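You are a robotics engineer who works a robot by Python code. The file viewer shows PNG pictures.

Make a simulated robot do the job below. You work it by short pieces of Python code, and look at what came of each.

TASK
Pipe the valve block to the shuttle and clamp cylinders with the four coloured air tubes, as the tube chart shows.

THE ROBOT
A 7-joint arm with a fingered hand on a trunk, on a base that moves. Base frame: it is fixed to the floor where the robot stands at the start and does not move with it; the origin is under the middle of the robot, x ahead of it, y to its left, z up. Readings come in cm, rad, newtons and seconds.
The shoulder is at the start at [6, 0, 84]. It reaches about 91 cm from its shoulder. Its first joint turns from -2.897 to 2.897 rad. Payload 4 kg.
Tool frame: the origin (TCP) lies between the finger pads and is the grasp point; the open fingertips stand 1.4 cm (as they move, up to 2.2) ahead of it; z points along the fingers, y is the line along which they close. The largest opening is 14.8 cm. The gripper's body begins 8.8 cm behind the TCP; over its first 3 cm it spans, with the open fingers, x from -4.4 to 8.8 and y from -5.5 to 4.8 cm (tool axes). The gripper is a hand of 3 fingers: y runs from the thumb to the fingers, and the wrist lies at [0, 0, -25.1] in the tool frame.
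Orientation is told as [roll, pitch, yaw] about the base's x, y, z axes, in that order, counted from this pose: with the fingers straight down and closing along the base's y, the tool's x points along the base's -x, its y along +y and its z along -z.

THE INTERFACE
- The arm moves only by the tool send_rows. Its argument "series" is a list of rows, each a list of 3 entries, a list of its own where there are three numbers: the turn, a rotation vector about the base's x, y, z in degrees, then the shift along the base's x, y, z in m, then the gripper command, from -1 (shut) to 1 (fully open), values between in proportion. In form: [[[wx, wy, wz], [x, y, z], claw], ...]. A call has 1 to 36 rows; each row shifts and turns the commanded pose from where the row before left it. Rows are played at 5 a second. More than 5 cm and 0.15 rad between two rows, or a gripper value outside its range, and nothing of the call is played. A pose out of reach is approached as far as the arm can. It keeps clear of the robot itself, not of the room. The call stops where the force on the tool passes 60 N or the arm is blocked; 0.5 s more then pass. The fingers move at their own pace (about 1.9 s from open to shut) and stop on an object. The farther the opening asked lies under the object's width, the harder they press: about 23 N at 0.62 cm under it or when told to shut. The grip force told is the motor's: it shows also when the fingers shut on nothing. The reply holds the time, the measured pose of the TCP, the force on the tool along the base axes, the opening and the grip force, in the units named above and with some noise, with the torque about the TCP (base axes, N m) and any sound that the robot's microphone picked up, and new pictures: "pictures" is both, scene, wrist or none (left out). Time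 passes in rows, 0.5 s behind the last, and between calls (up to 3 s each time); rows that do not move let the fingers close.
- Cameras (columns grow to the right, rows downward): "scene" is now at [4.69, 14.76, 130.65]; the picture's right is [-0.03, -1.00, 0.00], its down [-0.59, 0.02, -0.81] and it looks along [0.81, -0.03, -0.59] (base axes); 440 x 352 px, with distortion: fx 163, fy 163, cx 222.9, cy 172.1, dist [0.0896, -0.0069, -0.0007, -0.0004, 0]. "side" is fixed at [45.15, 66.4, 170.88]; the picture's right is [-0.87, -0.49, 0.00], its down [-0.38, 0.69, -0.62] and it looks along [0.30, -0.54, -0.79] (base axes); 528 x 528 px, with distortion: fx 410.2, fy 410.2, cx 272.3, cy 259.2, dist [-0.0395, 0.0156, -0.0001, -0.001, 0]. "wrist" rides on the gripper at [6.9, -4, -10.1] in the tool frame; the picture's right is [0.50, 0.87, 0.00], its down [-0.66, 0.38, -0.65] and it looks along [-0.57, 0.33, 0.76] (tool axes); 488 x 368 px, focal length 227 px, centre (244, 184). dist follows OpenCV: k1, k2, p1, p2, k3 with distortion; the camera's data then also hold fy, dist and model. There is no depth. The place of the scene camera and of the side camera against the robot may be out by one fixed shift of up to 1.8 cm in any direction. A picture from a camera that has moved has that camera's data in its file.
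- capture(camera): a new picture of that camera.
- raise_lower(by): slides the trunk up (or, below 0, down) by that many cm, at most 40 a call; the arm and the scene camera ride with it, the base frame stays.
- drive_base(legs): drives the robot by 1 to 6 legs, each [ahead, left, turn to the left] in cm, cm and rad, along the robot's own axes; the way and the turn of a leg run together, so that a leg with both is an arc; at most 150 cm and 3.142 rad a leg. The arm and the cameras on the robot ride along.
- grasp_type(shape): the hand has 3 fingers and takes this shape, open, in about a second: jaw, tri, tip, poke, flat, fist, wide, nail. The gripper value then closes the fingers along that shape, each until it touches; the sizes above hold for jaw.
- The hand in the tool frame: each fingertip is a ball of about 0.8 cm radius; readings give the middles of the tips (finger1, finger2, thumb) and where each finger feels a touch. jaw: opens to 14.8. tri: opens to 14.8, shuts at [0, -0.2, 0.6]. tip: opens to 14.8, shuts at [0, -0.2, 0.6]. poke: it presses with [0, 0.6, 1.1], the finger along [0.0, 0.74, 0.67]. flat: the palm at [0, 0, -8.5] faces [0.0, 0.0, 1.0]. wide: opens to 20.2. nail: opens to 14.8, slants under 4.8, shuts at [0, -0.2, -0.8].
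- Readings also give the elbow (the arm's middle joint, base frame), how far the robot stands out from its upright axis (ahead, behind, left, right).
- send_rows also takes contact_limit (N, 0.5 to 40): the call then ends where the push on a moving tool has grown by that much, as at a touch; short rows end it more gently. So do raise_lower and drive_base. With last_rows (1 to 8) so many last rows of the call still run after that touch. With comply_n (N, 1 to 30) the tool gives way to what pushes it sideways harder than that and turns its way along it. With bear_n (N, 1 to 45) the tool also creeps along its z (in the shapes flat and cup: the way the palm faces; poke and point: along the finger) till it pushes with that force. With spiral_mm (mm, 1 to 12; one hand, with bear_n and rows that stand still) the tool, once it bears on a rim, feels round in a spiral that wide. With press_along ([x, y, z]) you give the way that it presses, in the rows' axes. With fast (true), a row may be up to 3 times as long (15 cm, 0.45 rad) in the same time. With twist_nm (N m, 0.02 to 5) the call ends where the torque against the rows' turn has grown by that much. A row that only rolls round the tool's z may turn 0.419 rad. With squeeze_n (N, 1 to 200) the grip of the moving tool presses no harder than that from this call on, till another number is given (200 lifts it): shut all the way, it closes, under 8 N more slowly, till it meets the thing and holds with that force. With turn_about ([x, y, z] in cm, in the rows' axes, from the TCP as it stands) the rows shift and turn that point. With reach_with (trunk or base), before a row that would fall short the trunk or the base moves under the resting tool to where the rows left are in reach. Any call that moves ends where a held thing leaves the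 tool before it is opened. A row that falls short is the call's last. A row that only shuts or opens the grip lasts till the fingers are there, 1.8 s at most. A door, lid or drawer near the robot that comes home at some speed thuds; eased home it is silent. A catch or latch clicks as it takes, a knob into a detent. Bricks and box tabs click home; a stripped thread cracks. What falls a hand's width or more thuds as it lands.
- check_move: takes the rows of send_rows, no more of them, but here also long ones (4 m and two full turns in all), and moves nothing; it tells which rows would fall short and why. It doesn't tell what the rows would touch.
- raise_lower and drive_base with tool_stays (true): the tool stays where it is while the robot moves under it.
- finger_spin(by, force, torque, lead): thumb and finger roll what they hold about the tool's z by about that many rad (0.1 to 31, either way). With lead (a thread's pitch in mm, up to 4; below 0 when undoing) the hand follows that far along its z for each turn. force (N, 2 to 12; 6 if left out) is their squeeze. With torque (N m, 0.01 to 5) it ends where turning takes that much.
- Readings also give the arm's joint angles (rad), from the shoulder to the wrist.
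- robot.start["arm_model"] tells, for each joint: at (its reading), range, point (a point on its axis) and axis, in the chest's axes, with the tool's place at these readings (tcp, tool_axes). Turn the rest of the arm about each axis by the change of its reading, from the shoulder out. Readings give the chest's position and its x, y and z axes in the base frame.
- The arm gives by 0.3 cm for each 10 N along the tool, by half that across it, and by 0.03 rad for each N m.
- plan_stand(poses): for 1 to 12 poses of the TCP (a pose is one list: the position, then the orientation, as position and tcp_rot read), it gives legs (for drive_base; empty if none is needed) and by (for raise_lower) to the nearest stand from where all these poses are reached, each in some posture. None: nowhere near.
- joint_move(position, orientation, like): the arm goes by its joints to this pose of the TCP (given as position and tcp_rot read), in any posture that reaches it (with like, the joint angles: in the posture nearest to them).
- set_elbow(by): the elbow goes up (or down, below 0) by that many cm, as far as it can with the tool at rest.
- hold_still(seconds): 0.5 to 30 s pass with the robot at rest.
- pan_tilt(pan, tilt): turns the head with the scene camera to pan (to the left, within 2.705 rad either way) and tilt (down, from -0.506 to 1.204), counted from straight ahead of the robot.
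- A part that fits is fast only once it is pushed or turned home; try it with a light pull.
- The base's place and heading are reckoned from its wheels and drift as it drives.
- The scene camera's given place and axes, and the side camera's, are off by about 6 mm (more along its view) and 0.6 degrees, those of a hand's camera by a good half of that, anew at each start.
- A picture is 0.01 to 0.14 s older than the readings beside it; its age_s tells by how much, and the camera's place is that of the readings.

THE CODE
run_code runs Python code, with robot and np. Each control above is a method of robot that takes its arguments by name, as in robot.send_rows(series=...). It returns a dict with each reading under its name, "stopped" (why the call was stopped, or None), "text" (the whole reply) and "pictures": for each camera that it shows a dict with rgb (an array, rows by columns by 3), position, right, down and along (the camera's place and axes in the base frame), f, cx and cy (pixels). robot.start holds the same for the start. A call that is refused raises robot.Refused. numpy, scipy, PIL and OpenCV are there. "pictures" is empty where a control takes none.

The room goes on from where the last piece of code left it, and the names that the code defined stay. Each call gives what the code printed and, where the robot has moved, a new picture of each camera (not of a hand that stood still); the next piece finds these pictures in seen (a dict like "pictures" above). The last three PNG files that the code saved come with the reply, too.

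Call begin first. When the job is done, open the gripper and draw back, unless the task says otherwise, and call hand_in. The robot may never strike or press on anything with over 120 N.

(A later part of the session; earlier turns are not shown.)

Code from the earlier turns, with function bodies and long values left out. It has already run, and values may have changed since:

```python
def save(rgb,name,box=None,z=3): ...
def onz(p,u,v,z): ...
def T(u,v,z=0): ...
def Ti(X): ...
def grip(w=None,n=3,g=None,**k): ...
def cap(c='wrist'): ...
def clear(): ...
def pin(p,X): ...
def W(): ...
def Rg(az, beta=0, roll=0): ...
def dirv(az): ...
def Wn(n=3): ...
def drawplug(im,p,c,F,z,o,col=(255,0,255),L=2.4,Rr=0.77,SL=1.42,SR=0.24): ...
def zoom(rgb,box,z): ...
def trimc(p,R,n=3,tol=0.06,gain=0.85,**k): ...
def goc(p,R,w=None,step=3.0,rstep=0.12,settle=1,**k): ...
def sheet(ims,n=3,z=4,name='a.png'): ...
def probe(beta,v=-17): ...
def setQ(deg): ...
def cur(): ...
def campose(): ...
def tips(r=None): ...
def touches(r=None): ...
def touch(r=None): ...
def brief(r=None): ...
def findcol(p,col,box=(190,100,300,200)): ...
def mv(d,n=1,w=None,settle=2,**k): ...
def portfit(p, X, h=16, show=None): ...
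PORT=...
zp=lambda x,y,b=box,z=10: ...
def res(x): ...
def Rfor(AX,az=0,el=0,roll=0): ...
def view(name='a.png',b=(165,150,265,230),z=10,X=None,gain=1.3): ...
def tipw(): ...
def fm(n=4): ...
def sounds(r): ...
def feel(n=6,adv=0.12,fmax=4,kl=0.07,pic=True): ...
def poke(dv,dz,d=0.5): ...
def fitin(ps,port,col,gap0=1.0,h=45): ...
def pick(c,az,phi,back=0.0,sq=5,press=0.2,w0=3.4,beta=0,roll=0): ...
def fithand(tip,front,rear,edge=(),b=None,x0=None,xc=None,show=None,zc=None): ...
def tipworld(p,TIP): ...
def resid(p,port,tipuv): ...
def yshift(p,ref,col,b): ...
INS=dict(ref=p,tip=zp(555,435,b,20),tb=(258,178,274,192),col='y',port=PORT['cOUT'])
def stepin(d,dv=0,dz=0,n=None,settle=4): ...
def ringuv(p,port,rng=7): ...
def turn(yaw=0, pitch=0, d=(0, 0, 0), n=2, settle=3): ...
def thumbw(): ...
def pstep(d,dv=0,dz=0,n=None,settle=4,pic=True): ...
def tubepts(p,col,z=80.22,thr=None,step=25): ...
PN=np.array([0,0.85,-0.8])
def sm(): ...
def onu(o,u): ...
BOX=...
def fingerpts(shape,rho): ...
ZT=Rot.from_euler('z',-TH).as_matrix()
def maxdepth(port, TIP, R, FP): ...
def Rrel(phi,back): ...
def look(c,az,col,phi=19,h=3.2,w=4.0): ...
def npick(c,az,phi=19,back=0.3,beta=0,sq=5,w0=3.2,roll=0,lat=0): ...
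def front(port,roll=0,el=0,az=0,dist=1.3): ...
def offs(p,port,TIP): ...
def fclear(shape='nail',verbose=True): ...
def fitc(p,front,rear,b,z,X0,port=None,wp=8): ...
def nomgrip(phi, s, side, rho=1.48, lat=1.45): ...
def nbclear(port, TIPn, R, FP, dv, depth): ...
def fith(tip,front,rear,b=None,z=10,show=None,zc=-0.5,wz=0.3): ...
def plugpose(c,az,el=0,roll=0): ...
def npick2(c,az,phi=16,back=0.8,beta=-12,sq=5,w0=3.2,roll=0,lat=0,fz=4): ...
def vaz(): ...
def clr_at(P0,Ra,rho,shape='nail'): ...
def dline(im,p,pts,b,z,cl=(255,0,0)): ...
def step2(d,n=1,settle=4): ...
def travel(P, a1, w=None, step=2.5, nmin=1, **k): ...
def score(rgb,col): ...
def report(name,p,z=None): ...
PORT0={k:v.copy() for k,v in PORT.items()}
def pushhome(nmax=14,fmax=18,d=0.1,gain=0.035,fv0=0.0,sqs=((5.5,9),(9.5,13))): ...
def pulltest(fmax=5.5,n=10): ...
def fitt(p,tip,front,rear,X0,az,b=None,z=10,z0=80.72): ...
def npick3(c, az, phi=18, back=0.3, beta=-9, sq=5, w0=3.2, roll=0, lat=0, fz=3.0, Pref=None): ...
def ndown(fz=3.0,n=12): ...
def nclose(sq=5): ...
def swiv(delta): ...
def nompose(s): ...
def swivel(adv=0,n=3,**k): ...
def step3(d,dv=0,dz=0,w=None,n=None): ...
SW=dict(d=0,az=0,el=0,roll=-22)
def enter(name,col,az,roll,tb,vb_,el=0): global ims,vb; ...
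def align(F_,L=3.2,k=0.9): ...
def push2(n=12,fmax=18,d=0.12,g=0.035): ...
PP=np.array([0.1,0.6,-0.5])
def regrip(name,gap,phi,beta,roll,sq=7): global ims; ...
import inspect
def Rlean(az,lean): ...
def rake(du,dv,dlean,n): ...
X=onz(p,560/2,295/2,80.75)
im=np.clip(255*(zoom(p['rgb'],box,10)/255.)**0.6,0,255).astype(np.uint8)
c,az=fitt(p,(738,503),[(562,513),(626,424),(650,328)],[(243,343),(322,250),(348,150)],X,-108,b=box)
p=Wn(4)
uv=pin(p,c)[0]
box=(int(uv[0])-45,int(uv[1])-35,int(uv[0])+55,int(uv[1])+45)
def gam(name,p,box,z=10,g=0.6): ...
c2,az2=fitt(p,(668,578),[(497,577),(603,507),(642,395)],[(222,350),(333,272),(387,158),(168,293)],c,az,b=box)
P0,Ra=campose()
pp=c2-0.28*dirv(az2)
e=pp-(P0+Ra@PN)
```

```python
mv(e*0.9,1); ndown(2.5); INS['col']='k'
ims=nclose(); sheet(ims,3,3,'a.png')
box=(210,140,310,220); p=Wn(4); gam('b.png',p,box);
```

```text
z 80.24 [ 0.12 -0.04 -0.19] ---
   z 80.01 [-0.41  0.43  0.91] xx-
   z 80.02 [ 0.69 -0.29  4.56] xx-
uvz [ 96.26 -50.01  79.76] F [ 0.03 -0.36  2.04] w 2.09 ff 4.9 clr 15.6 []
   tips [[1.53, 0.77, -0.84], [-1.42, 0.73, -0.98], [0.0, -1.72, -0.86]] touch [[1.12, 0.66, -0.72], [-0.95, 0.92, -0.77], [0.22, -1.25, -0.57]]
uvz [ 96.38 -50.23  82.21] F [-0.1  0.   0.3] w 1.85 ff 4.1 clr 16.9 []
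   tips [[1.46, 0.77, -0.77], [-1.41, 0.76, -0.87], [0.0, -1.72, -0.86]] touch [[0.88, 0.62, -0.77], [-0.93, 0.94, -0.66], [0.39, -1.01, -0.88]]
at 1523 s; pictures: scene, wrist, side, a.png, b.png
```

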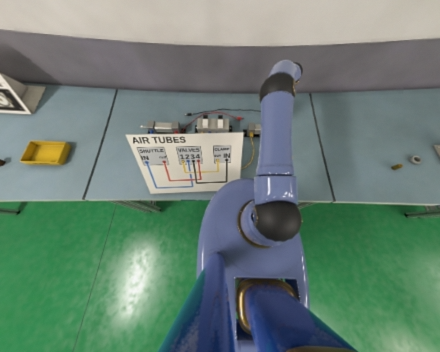

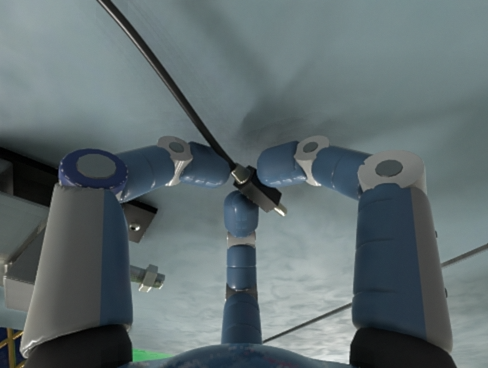

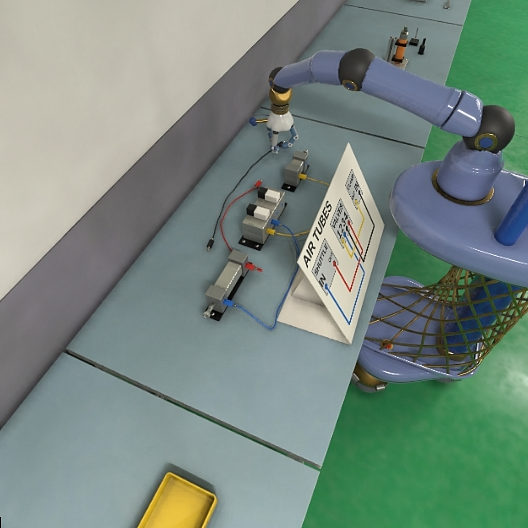

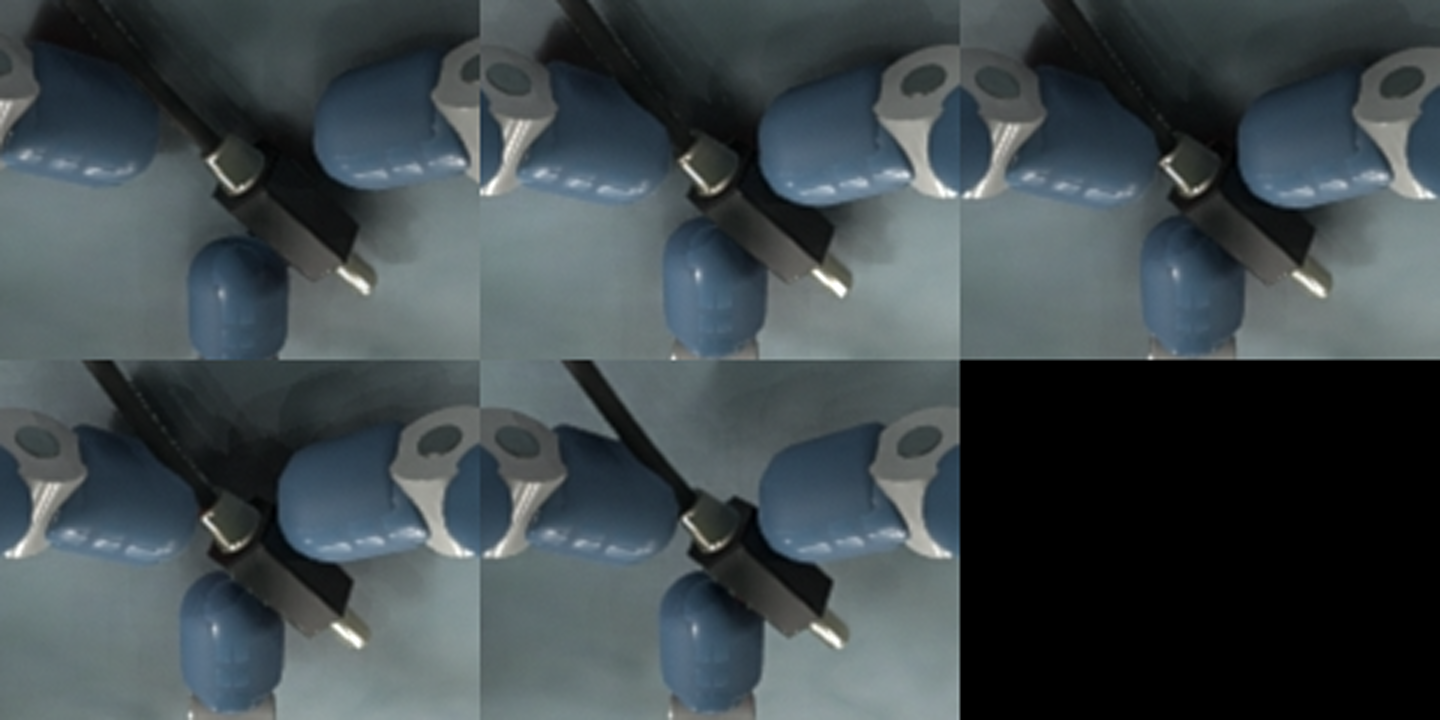

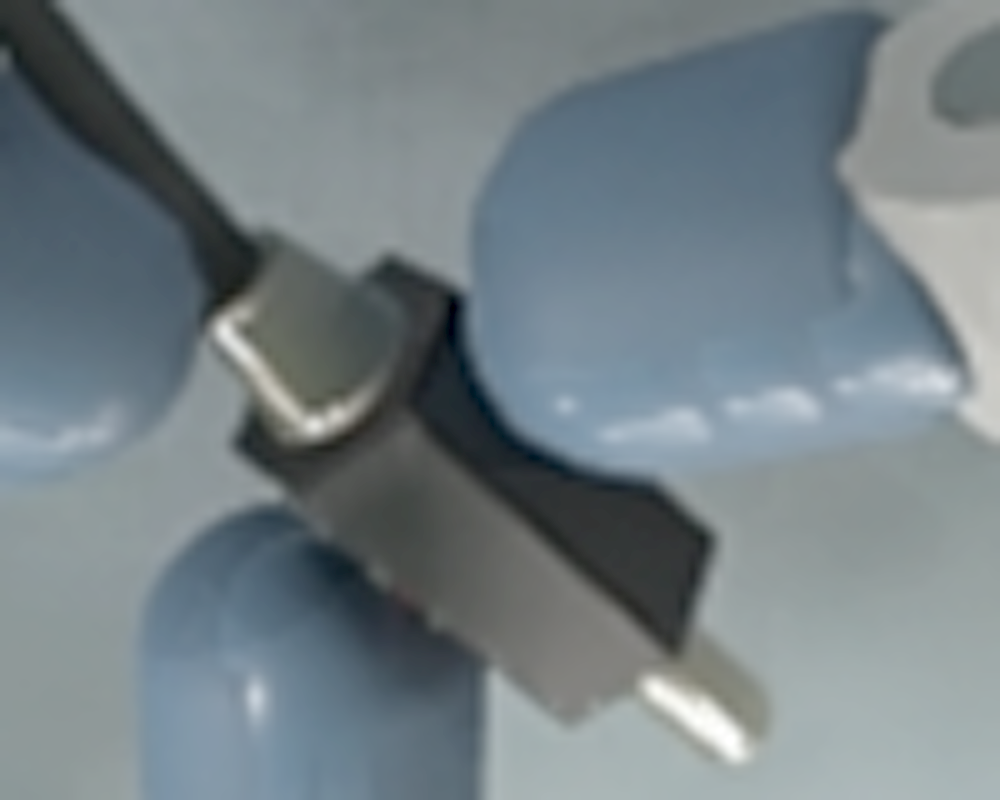

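```python
TIP,AX=fith((738,720),[(573,724),(678,652),(716,540)],[(236,444),(297,494),(408,412),(458,296),(392,255)],zc=-0.5,wz=1)
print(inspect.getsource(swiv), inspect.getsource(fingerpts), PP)
tp=tips(); rho=[np.hypot(*t[:2]) for t in tp]; print(rho)
ang=np.degrees(np.arctan2(tp[:,1],tp[:,0]))%360
rho=[np.hypot(*tp[np.argmin(abs((ang-a+180)%360-180)),:2]) for a in (30,150,270)]
FP=fingerpts('nail',rho)
for roll in(-10,-5,0,5,10):
    print(roll,[round(maxdepth(PORT0['cIN'],TIP,Rfor(AX,az,0,roll),FP),2) for az in(-4,0,4)])
```

```text
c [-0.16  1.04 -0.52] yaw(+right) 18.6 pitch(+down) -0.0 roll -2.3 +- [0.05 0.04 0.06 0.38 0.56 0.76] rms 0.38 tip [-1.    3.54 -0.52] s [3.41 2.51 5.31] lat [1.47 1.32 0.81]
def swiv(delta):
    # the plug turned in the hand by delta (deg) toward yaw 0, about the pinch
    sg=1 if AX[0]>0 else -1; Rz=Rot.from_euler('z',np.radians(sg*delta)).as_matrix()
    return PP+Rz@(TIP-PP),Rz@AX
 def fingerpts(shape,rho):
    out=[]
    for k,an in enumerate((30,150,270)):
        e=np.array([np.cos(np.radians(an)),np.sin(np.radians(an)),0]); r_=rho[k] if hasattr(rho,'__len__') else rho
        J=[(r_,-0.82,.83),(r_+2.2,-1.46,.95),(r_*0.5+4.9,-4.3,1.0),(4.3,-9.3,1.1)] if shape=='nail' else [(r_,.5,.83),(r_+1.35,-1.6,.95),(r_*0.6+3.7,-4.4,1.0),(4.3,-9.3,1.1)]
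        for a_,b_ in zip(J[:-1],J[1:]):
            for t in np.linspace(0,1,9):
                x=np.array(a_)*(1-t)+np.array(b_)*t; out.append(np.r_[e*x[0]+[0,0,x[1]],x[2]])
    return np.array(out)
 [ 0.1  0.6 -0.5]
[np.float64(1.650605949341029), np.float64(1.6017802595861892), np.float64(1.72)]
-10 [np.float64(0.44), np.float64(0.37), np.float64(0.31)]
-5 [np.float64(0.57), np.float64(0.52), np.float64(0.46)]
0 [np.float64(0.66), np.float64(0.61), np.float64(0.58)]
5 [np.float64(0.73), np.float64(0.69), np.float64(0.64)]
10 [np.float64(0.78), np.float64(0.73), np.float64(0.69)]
at 1523 s; pictures: none, as the robot has not moved
```

```python
PP=np.array([-0.05,0.6,-0.5])
r=goc(*plugpose(T(95,-50,93),-100,0,0),step=1.5,contact_limit=4); brief()
r=goc(*plugpose(T(86,-50,93),-50,0,0),step=1.5,rstep=0.08,contact_limit=4); brief(); touch(); s1=cap('side')['rgb']
r=goc(*plugpose(T(78.5,-45,91),0,0,5),step=1.5,rstep=0.08,settle=3,contact_limit=4); brief(); touch(); print(clear(),r['joint angles']); s2=cap('side')['rgb']
sheet([s1[100:280,190:370],s2[100:280,190:370]],2,4)
```

```text
uvz [ 95.18 -48.79  92.5 ] F [ 0.36  0.56 -1.1 ] w 1.85 ff 3.7 clr 22.0 []
uvz [ 85.11 -49.22  92.51] F [ 0.35  0.47 -0.5 ] w 1.79 ff 4.9 clr 25.4 []
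   tips [[1.46, 0.77, -0.77], [-1.41, 0.76, -0.87], [0.05, -1.57, -0.93]] touch [[0.99, 0.58, -0.69], [-0.85, 0.88, -0.72], [0.46, -1.0, -0.81]]
uvz [ 77.44 -45.04  90.45] F [ 0.26  0.39 -0.56] w 1.59 ff 5.4 clr 19.0 []
   tips [[1.46, 0.77, -0.77], [-1.31, 0.63, -0.92], [0.03, -1.55, -0.89]] touch [[0.86, 0.59, -0.56], [-0.76, 0.81, -0.72], [0.52, -0.98, -0.43]]
[np.float64(30.8), np.float64(22.0), np.float64(19.0)] [0.178, 0.609, -0.152, 1.986, 0.307, 0.609, -0.885]
at 1536 s; pictures: scene, wrist, side, a.png
```

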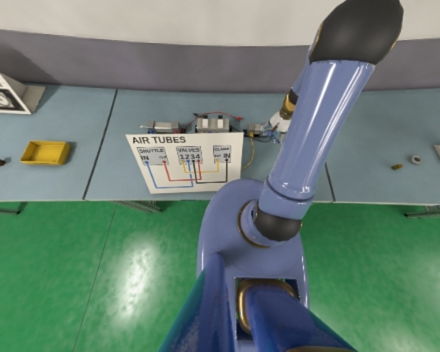

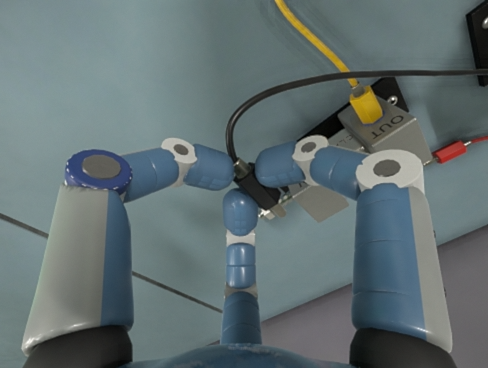

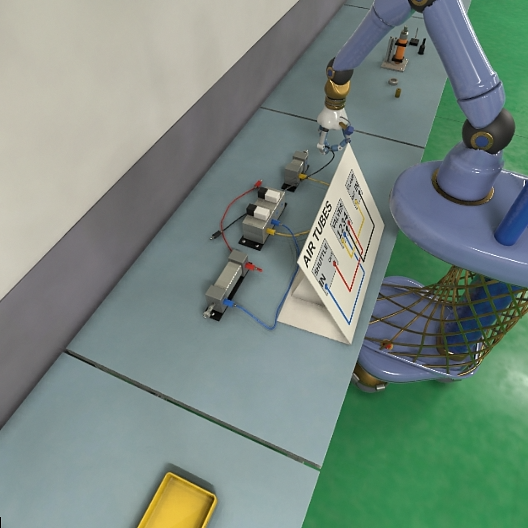

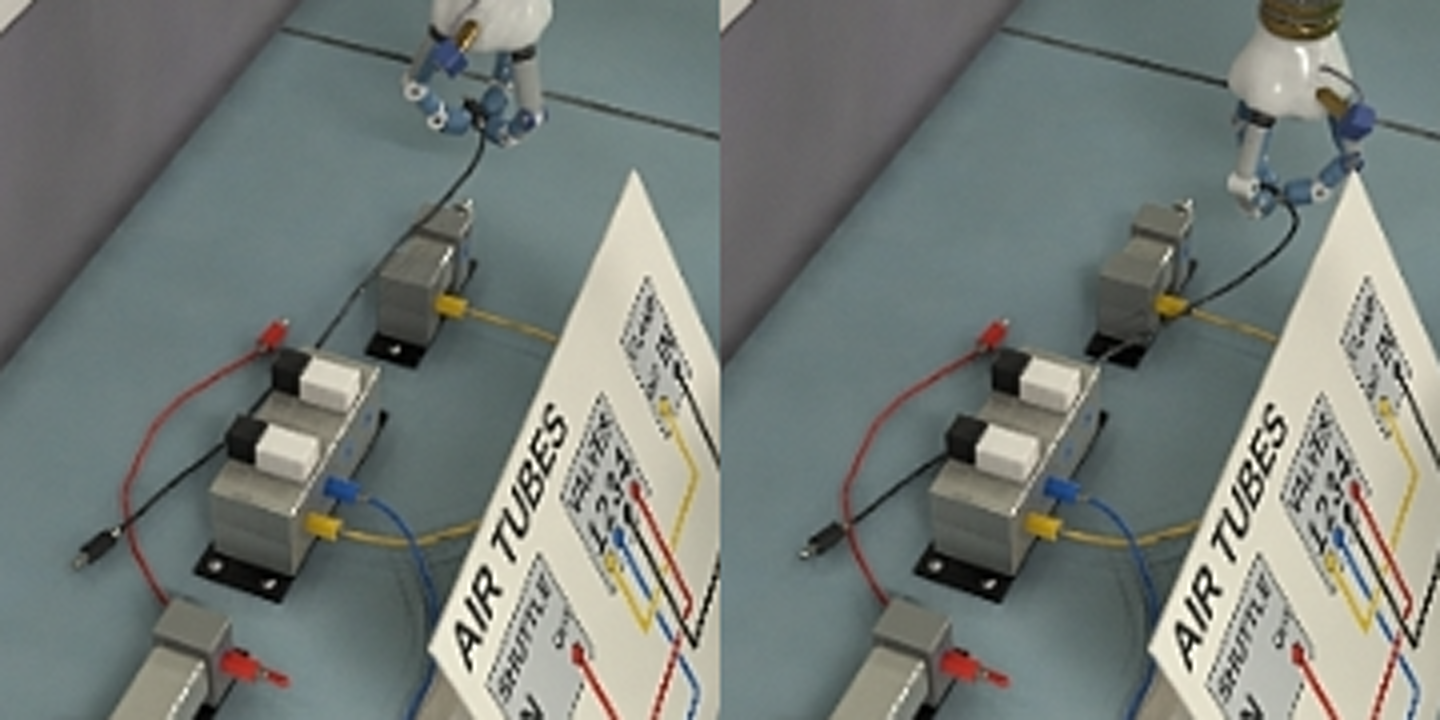

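```python
r=goc(*plugpose(T(78.6,-43.9,84.3),0,0,6),step=1.0,rstep=0.08,settle=3,contact_limit=4); brief(); touch(); print(clear())
p=Wn(4); gam('b.png',p,box); PORT['cIN']=report('cIN',p); report('cOUT',p) if False else None
```

```text
uvz [ 77.62 -43.84  83.73] F [0.26 0.01 0.15] w 1.59 ff 4.3 clr 18.7 []
   tips [[1.46, 0.77, -0.77], [-1.31, 0.63, -0.92], [0.03, -1.55, -0.89]] touch [[0.84, 0.63, -0.6], [-0.8, 0.77, -0.64], [0.51, -1.0, -0.37]]
[np.float64(28.9), np.float64(18.7), np.float64(18.7)]
cIN old [ 84.15 -43.9   84.3 ] new [ 84.02 -43.68  84.3 ] q 1.00
at 1540 s; pictures: scene, wrist, side, b.png
```

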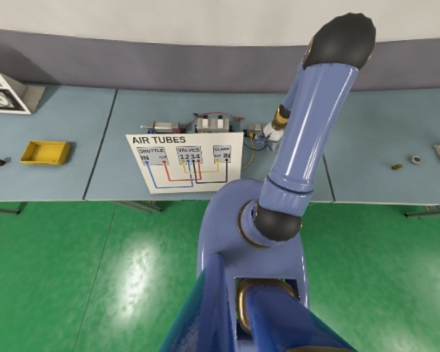

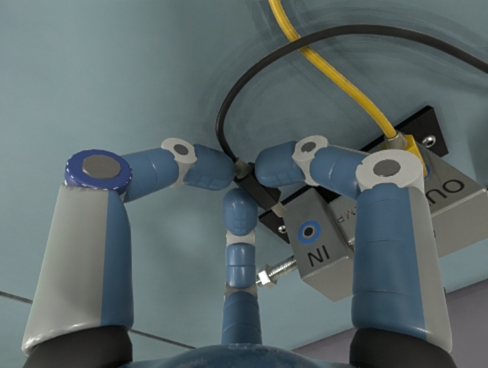

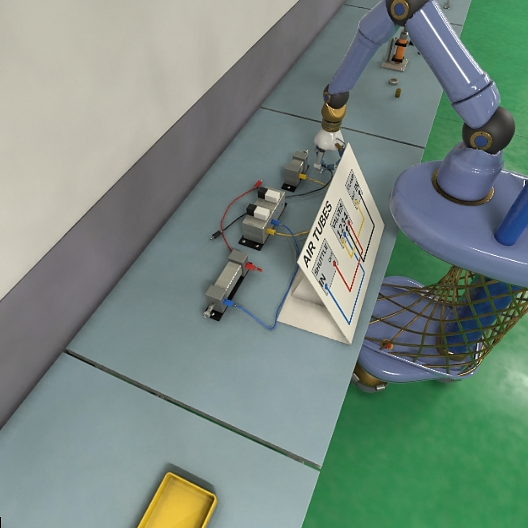

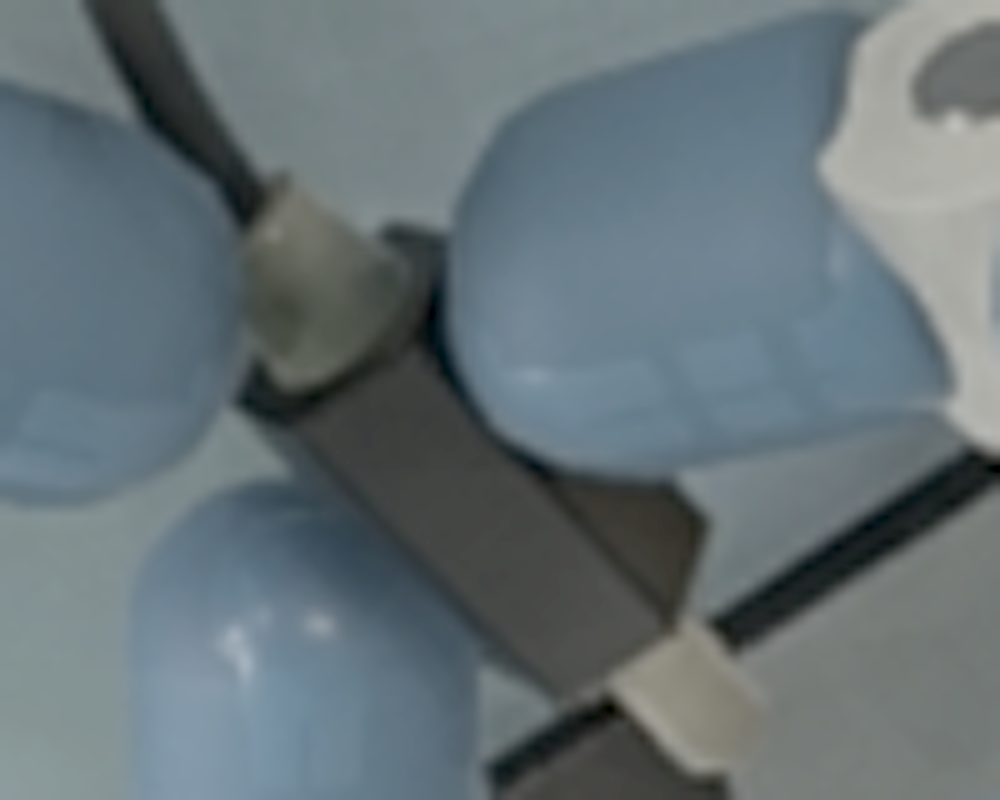

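```python
TIP,AX=fith((722,725),[(565,706),(668,628),(710,522)],[(232,402),(290,428),(420,345),(388,225)],zc=-0.5,wz=1)
tp=tips(); ang=np.degrees(np.arctan2(tp[:,1],tp[:,0]))%360
rho=[np.hypot(*tp[np.argmin(abs((ang-a+180)%360-180)),:2]) for a in (30,150,270)]
FP=fingerpts('nail',rho)
for roll in(0,5,10,15):
    print(roll,[round(float(maxdepth(PORT0['cIN'],TIP,Rfor(AX,az,0,roll),FP)),2) for az in(-4,0,4)])
```

```text
c [-0.01  0.9  -0.49] yaw(+right) 21.0 pitch(+down) -5.2 roll -8.6 +- [0.05 0.03 0.06 0.4  0.6  0.79] rms 0.39 tip [-0.95  3.35 -0.73] s [3.26 2.39 4.9 ] lat [1.37 1.37 1.04]
0 [0.34, 0.28, 0.2]
5 [0.41, 0.34, 0.27]
10 [0.45, 0.39, 0.33]
15 [0.47, 0.41, 0.37]
at 1540 s; pictures: none, as the robot has not moved
```

```python
PP=np.array([0.05,0.6,-0.5])
def md_detail(port,TIP,R,FP):
    X=(FP[:,:3]-TIP)@(ZT@R).T+Ti(port); rr=FP[:,3]; out=[]
    for k in range(3):
        best=(9,)
        for j,b_ in enumerate(BOX):
            s=slice(27*k,27*k+27); x=X[s]
            dv=np.maximum(0,np.maximum(b_[2]-x[:,1],x[:,1]-b_[3])); dz=np.maximum(0,np.maximum(b_[4]-x[:,2],x[:,2]-b_[5]))
            h=rr[s]**2-dv**2-dz**2
            if (h>0).any():
                dd=np.where(h>0,b_[0]-x[:,0]-np.sqrt(np.abs(h)),9)
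                if dd.min()<best[0]: best=(round(float(dd.min()),2),j,int(dd.argmin()))
        out.append(best)
    return out[:2]
for d in(0,4,8,12):
    T2,A2=swiv(d)
    for el in(0,4):
        print(d,el,[md_detail(PORT0['cIN'],T2,Rfor(A2,0,el,roll),FP) for roll in(0,8)])
```

```text
0 0 [[(1.4, 3, 15), (0.28, 4, 6)], [(2.06, 5, 11), (0.37, 4, 6)]]
0 4 [[(1.56, 3, 15), (0.32, 4, 6)], [(2.11, 5, 11), (0.4, 4, 6)]]
4 0 [[(1.07, 3, 15), (0.61, 4, 5)], [(1.78, 5, 11), (0.68, 4, 5)]]
4 4 [[(1.23, 3, 16), (0.65, 4, 5)], [(1.84, 5, 11), (0.7, 4, 5)]]
8 0 [[(0.75, 3, 16), (0.87, 4, 5)], [(1.5, 5, 11), (0.94, 4, 4)]]
8 4 [[(0.89, 3, 16), (0.91, 4, 5)], [(1.56, 5, 11), (0.96, 4, 4)]]
12 0 [[(0.42, 3, 16), (1.1, 4, 4)], [(1.22, 5, 11), (1.16, 4, 4)]]
12 4 [[(0.58, 3, 16), (1.14, 4, 4)], [(1.29, 5, 11), (1.18, 4, 4)]]
at 1540 s; pictures: none, as the robot has not moved
```

```python
vb2=(220,155,320,235)
enter('cIN','k',-1,8,(256,188,282,210),(255,180,325,245),el=2)
sheet(ims,3,1)
```

```text
uvz [ 79.21 -43.82  83.71] F [-0.19 -0.02 -0.66] w 1.59 ff 5.4 clr 19.8 []
[np.float64(27.8), np.float64(19.8), np.float64(20.4)]
[ 1.16  0.03 -0.04] 0.9983257940863797
step 0.46 0.03 -0.04 F [0.17 0.19 0.07] w 1.59 ff 4.8 slip [-0.25  0.12] a,b [-0.93  0.07] q 0.90 [] T xxx
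[ 0.72 -0.1  -0.1 ] 0.8992709427874864
step 0.37 -0.08 -0.08 F [-0.    0.08  0.  ] w 1.59 ff 4.9 slip [-0.38  0.  ] a,b [-0.66 -0.02] q 0.85 [] T xxx
[0.37 0.02 0.  ] 0.849406868668601
step 0.12 0.01 0.00 F [ 0.2   0.18 -0.5 ] w 1.59 ff 5.1 slip [-0.38  0.  ] a,b [-0.47 -0.03] q 0.79 [] T xxx
step 0.12 0.00 0.00 F [-0.11 -0.07 -0.23] w 1.59 ff 4.7 slip [-0.5   0.12] a,b [-0.4  -0.01] q 0.81 [] T xxx
step 0.12 0.00 0.00 F [-0.05 -0.01 -0.2 ] w 1.59 ff 4.7 slip [-0.38 -0.12] a,b [-0.35 -0.09] q 0.82 [] T xxx
step 0.12 0.05 0.00 F [-0.17  0.51 -0.03] w 1.59 ff 5.5 slip [-0.5  -0.12] a,b [-0.28  0.06] q 0.84 [] T xxx
step 0.12 0.00 0.00 F [-0.05  0.1   0.25] w 1.58 ff 5.5 slip [-0.5  0. ] a,b [-0.18  0.06] q 0.82 [] T xxx
step 0.12 0.00 0.00 F [-0.57 -0.19  0.1 ] w 1.57 ff 5.1 slip [-0.62 -0.12] a,b [-0.01  0.01] q 0.79 [] T xxx
step 0.12 0.00 0.00 F [-1.47  0.03 -0.09] w 1.57 ff 5.7 slip [-1.25 -0.5 ] a,b [-0.01  0.03] q 0.79 [] T xxx
step 0.12 0.00 0.00 F [-2.46 -0.26  0.09] w 1.51 ff 4.8 slip [6. 6.] a,b [0.86 0.01] q 0.77 [] T xxx
at 1553 s; pictures: scene, wrist, side, a.png
```

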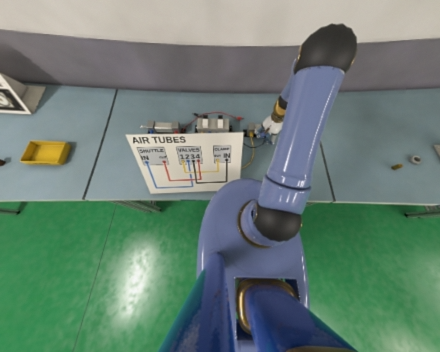

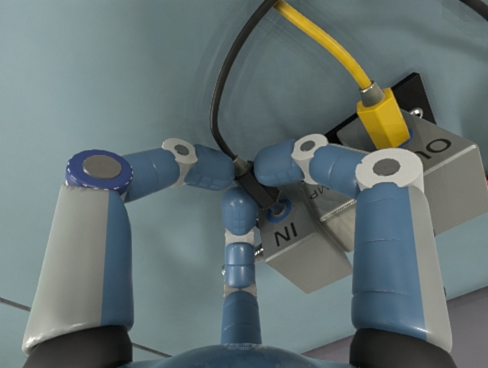

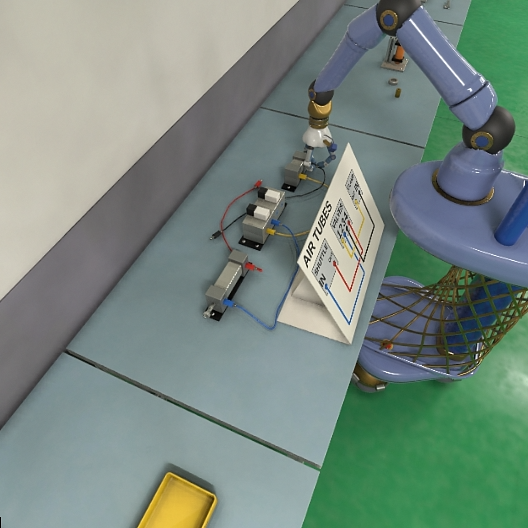

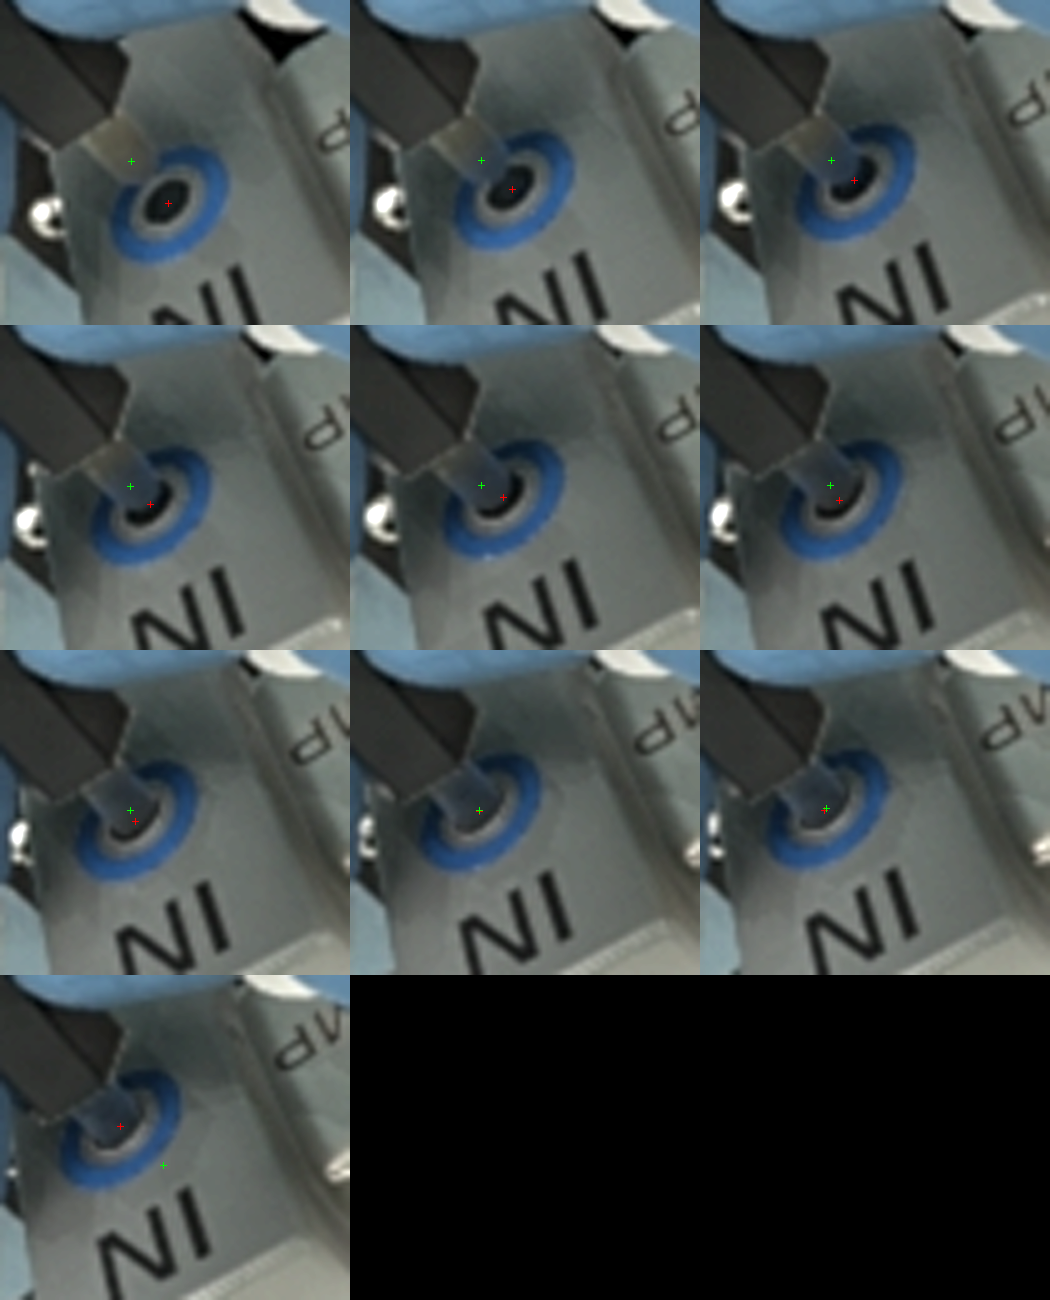

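```python
p=Wn(4); box2=(210,140,310,220); gam('b.png',p,box2); touch(); fclear()
```

```text
tips [[1.53, 0.72, -0.79], [-1.18, 0.44, -0.88], [0.01, -1.36, -0.89]] touch [[0.97, 0.51, -0.63], [-0.62, 0.69, -0.69], [0.46, -1.02, -0.37]]
[(1.16, 3, 15, array([ 82.06, -39.08,  87.67])), (-0.14, 4, 8, array([ 83.67, -46.19,  84.59])), (3.51, 4, 0, array([ 79.71, -44.39,  84.36]))]
at 1553 s; pictures: b.png
```

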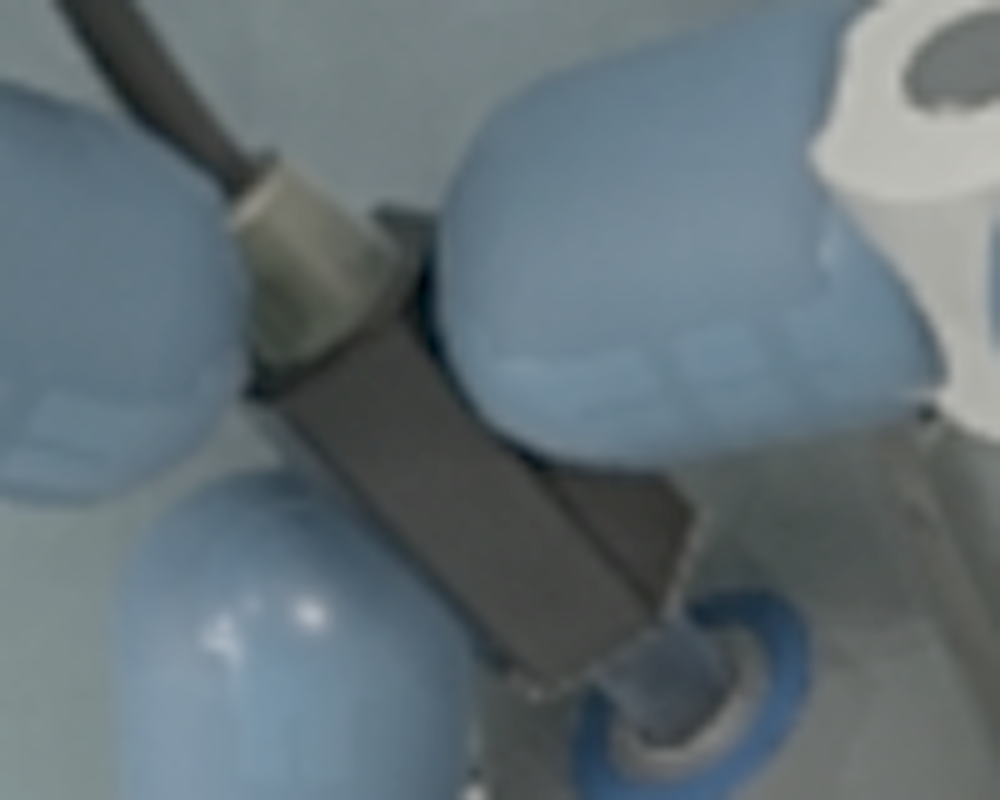

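```python
c_,F_=fitc(p,[(540,695),(655,618),(697,510)],[(268,400),(400,318),(372,208)],box2,10,PORT['cIN']-T(2.2,0,0),PORT['cIN'])
TIPn,AXn=fith(None,[(540,695),(655,618),(697,510)],[(268,400),(400,318),(372,208)],b=box2,zc=-0.5,wz=1)
print(Ti(tipworld(p,TIPn)),Ti(PORT['cIN']))
```

```text
c [ 81.61 -43.56  84.1 ] az,el,roll [-2.52  2.69 -2.47] +- [0.44 0.8  0.88] rms 0.30 gap 1.12
c [ 0.13  0.85 -0.6 ] yaw(+right) 13.9 pitch(+down) -15.2 roll -7.0 +- [0.05 0.04 0.07 0.49 0.66 0.78] rms 1.57 tip [-0.48  3.33 -1.29] s [3.04 2.65 4.61] lat [1.36 1.4  1.06]
[ 84.3  -43.28  84.74] [ 84.02 -43.68  84.3 ]
at 1553 s; pictures: none, as the robot has not moved
```

```python
def inhand(c_,F_):
    P0,Ra=campose(); TIP=Ra.T@(c_+2.64*F_[:,0]-P0); AX=Ra.T@F_[:,0]
    print('TIP',TIP,'AX',AX,'yaw %.1f pitch %.1f'%(np.degrees(np.arctan2(-AX[0],AX[1])),np.degrees(np.arcsin(AX[2])))); return TIP,AX
TIP,AX=inhand(c_,F_)
a_=Ti(F_[:,0]*100)/100
SW.update(d=0,az=np.degrees(np.arctan2(a_[1],a_[0])),el=np.degrees(np.arcsin(a_[2])),roll=8); print(SW)
ims=[]
swivel(d=3,az=-1,el=2,adv=0.0)
swivel(d=6,az=0.5,el=1.5,adv=0.04)
swivel(d=9,az=1.5,el=1,adv=0.04)
fclear(); touch()
p=Wn(4); gam('b.png',p,box2);
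```

```text
TIP [-0.9   3.14 -0.82] AX [-0.37  0.92 -0.1 ] yaw 22.1 pitch -5.8
{'d': 0, 'az': np.float64(-2.5174192536797575), 'el': np.float64(2.692737615170389), 'roll': 8}
swivel {'d': 3, 'az': -1, 'el': 2, 'roll': 8} F [-1.64  0.27 -0.07] w 1.5 ff 4.9 []  [np.float64(20.3), np.float64(21.6)]
swivel {'d': 6, 'az': 0.5, 'el': 1.5, 'roll': 8} F [-3.07  0.85  0.27] w 1.55 ff 4.3 []  [np.float64(20.5), np.float64(22.0)]
swivel {'d': 9, 'az': 1.5, 'el': 1, 'roll': 8} F [-1.6   1.6   0.68] w 1.54 ff 4.8 []  [np.float64(20.4), np.float64(22.0)]
[(0.63, 3, 15, array([ 82.7 , -39.31,  87.6 ])), (0.14, 4, 6, array([ 83.28, -46.2 ,  84.38])), (3.41, 4, 0, array([ 79.81, -44.44,  84.41]))]
   tips [[1.62, 0.58, -0.76], [-1.23, 0.54, -0.95], [0.01, -1.36, -0.89]] touch [[1.09, 0.5, -0.66], [-0.48, 0.71, -0.49], [0.5, -0.97, -0.46]]
at 1557 s; pictures: scene, wrist, side, b.png
```

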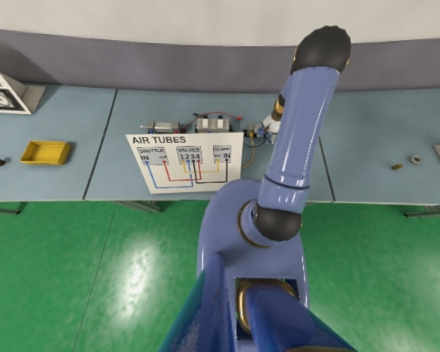

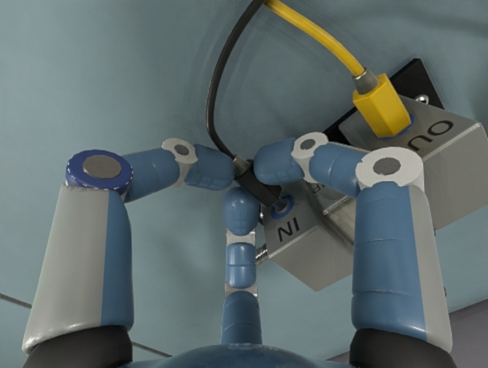

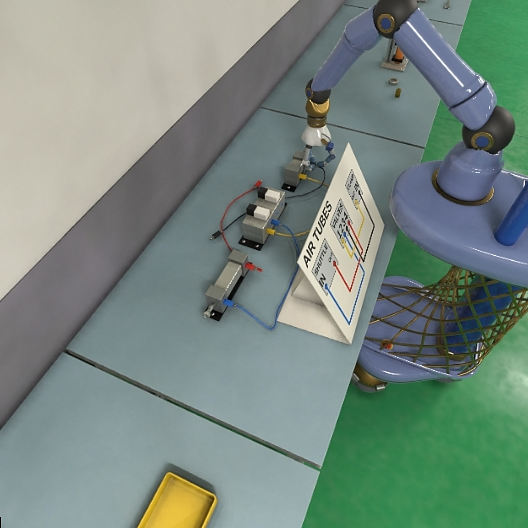

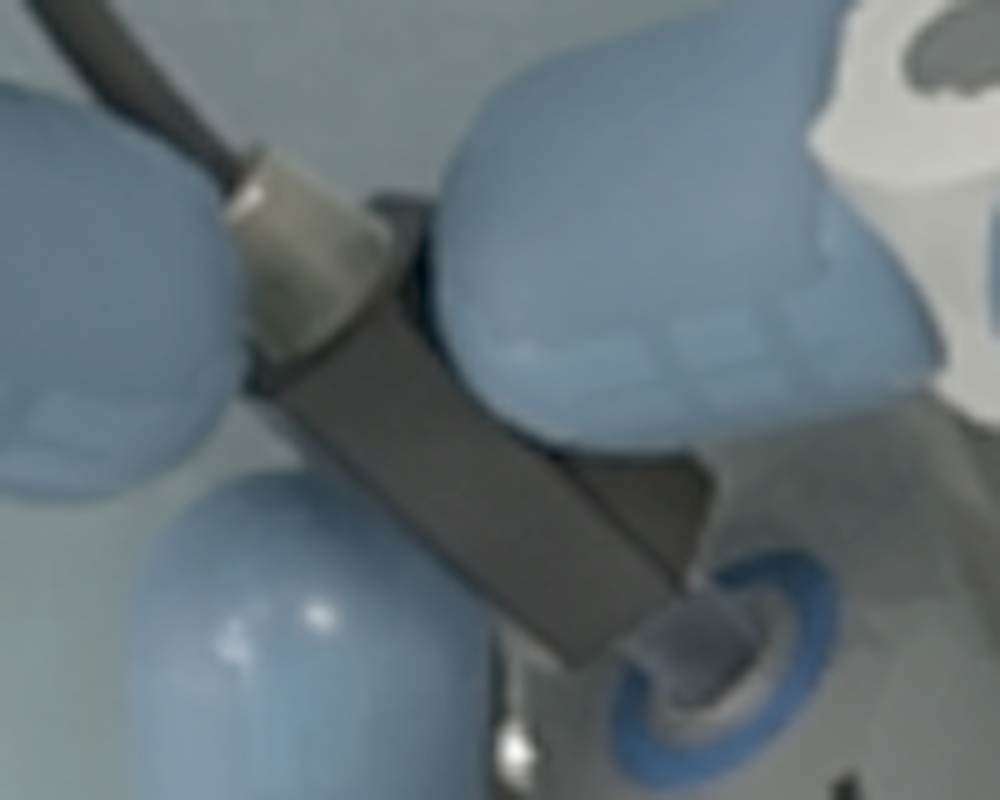

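```python
c_,F_=fitc(p,[(575,670),(688,590),(717,480)],[(275,394),(398,300),(368,200)],box2,10,PORT['cIN']-T(2.2,0,0),PORT['cIN']); inhand(c_,F_); print(align(F_))
```

```text
c [ 81.7  -43.61  84.13] az,el,roll [-2.39  0.7  -4.84] +- [0.46 0.81 0.88] rms 0.29 gap 0.98
TIP [-0.54  3.2  -0.88] AX [-0.3   0.95 -0.1 ] yaw 17.5 pitch -5.9
(np.float64(-0.12001885372895295), np.float64(0.03507512724237399))
at 1557 s; pictures: none, as the robot has not moved
```

```python
ims=[]
swivel(d=11.5,az=2.5,el=1,adv=0.08)
F=step3(0.12,-0.03,0.02)
if F[0]>-4.5: F=step3(0.12,0,0)
fclear(); touch()
p=Wn(4); gam('b.png',p,box2);
```

```text
swivel {'d': 11.5, 'az': 2.5, 'el': 1, 'roll': 8} F [-3.09  2.07  0.05] w 1.54 ff 4.7 []  [np.float64(20.5), np.float64(22.2)]
step 0.12 -0.03 0.02 F [-4.61  1.56  0.4 ] w 1.54 ff 5.4 [] xxx 
[(0.54, 3, 15, array([ 82.96, -39.34,  87.81])), (0.12, 4, 7, array([ 83.43, -46.34,  84.66])), (3.43, 4, 0, array([ 79.79, -44.44,  84.66]))]
   tips [[1.62, 0.56, -0.82], [-1.09, 0.47, -1.18], [-0.02, -1.49, -0.87]] touch [[1.1, 0.38, -0.66], [-0.42, 0.57, -0.39], [0.52, -1.05, -0.45]]
at 1560 s; pictures: scene, wrist, side, b.png
```

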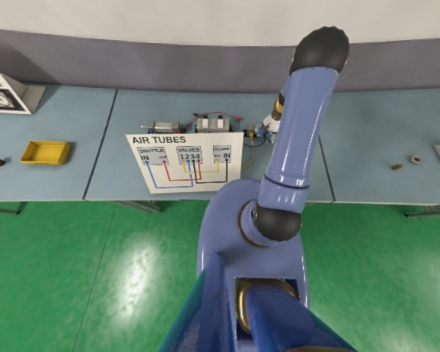

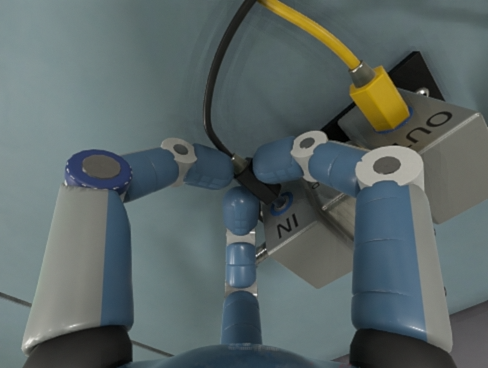

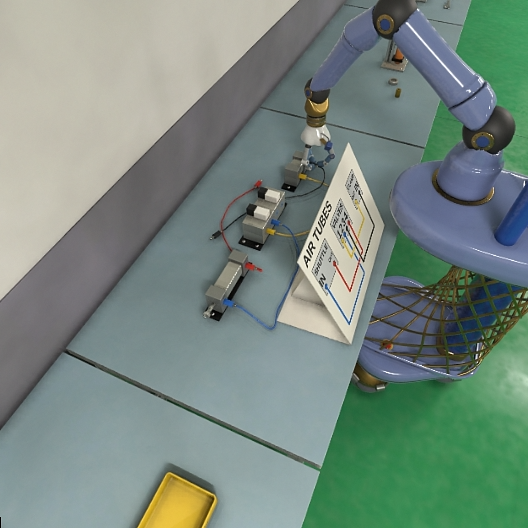

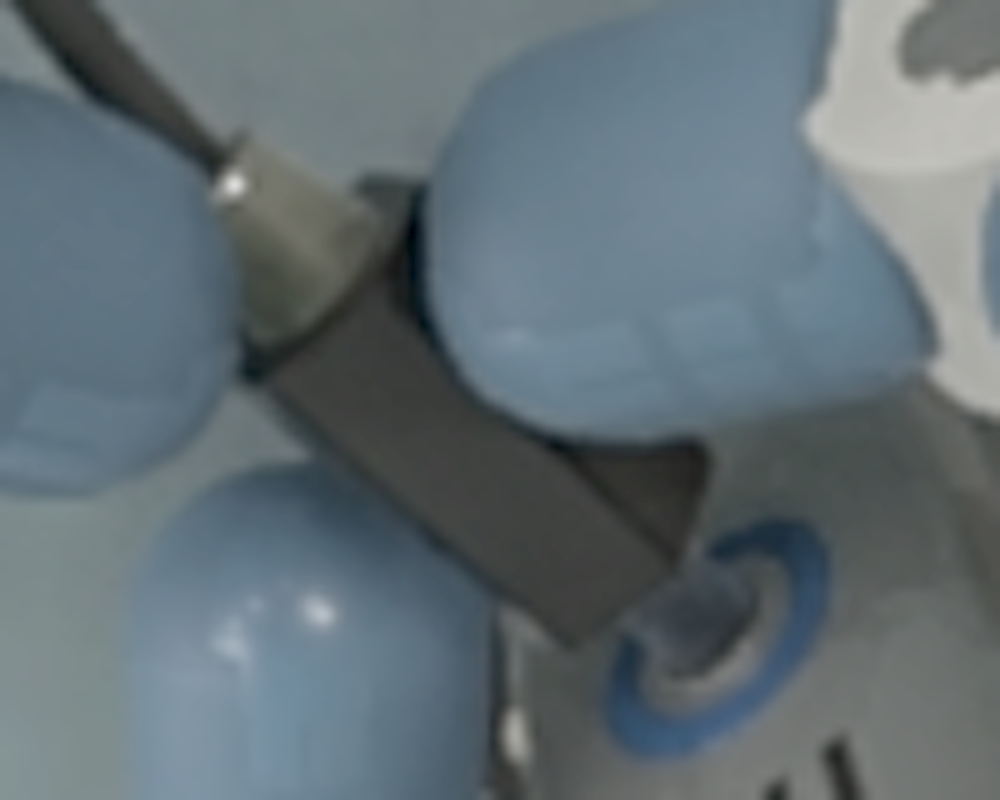

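```python
c_,F_=fitc(p,[(572,650),(680,568),(712,455)],[(262,378),(385,282),(358,180)],box2,10,PORT['cIN']-T(2.2,0,0),PORT['cIN']); inhand(c_,F_); print(align(F_))
```

```text
c [ 81.77 -43.61  84.24] az,el,roll [-2.55 -0.04 -3.8 ] +- [0.47 0.82 0.9 ] rms 0.27 gap 0.96
TIP [-0.47  3.17 -0.73] AX [-0.28  0.96 -0.1 ] yaw 16.4 pitch -5.5
(np.float64(-0.12802276887094205), np.float64(-0.0020444041953229207))
at 1560 s; pictures: none, as the robot has not moved
```

```python
ims=[]
r=grip(0.6,n=2,squeeze_n=7); brief()
F=step3(0.12,0.02,0.0)
if F[0]>-7: F=step3(0.12,0.0,0.0)
fclear(); touch()
p=Wn(4); gam('b.png',p,box2);
```

```text
uvz [ 81.11 -43.97  83.74] F [-4.6   1.74  0.1 ] w 1.51 ff 7.1 clr 20.6 []
step 0.12 0.02 0.00 F [-4.16  1.55  0.02] w 1.5 ff 7.1 [] xxx 
step 0.12 0.00 0.00 F [-3.1   2.09  0.63] w 1.48 ff 7.1 [] xxx 
[(0.44, 3, 15, array([ 83.23, -39.52,  87.77])), (0.06, 4, 5, array([ 83.31, -46.1 ,  84.55])), (3.15, 4, 0, array([ 80.07, -44.61,  84.63]))]
   tips [[1.62, 0.56, -0.82], [-1.07, 0.5, -1.16], [-0.02, -1.49, -0.87]] touch [[1.06, 0.34, -0.61], [-0.39, 0.7, -0.39], [0.53, -1.1, -0.42]]
at 1562 s; pictures: scene, wrist, side, b.png
```

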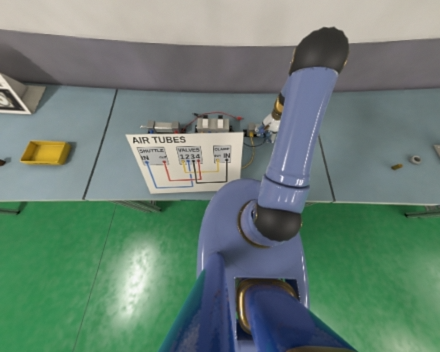

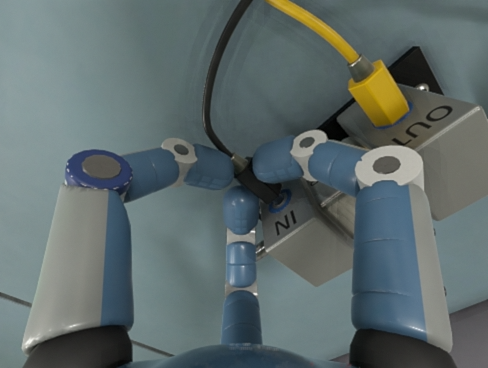

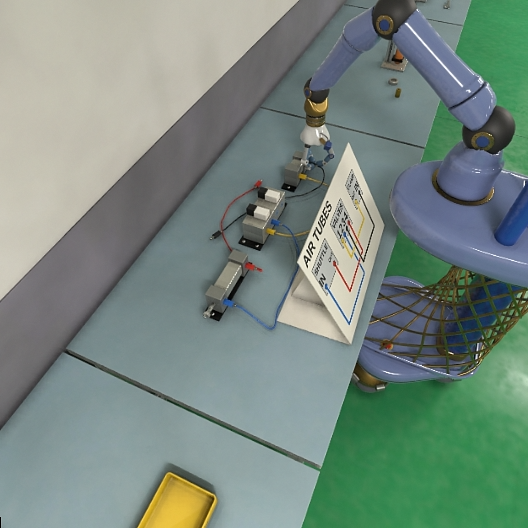

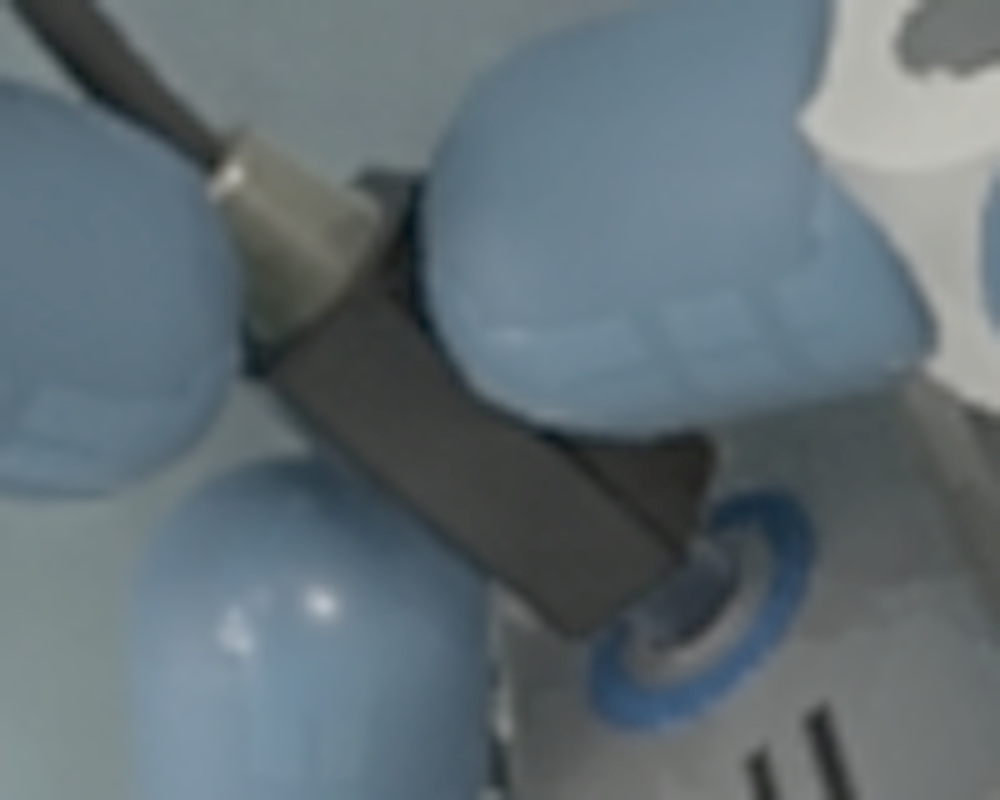

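```python
F=step3(0.1,0.04,0.0)
p=Wn(4); gam('b.png',p,box2); fclear()
c_,F_=fitc(p,[(576,642),(684,558),(718,446)],[(262,375),(385,278),(358,175)],box2,10,PORT['cIN']-T(2.2,0,0),PORT['cIN'])
gap=float((PORT['cIN']-c_)@F_[:,0]-1.19); print(gap)
```

```text
step 0.10 0.04 0.00 F [-4.59  1.28  0.55] w 1.47 ff 6.7 [] xxx 
[(0.27, 3, 15, array([ 83.32, -39.43,  87.66])), (-0.06, 4, 5, array([ 83.4 , -46.02,  84.44])), (3.06, 4, 0, array([ 80.16, -44.53,  84.52]))]
c [ 82.03 -43.71  84.24] az,el,roll [  0.21   0.15 -12.1 ] +- [0.51 0.99 1.22] rms 1.26 gap 0.68
0.8006182126206256
at 1564 s; pictures: scene, wrist, side, b.png
```

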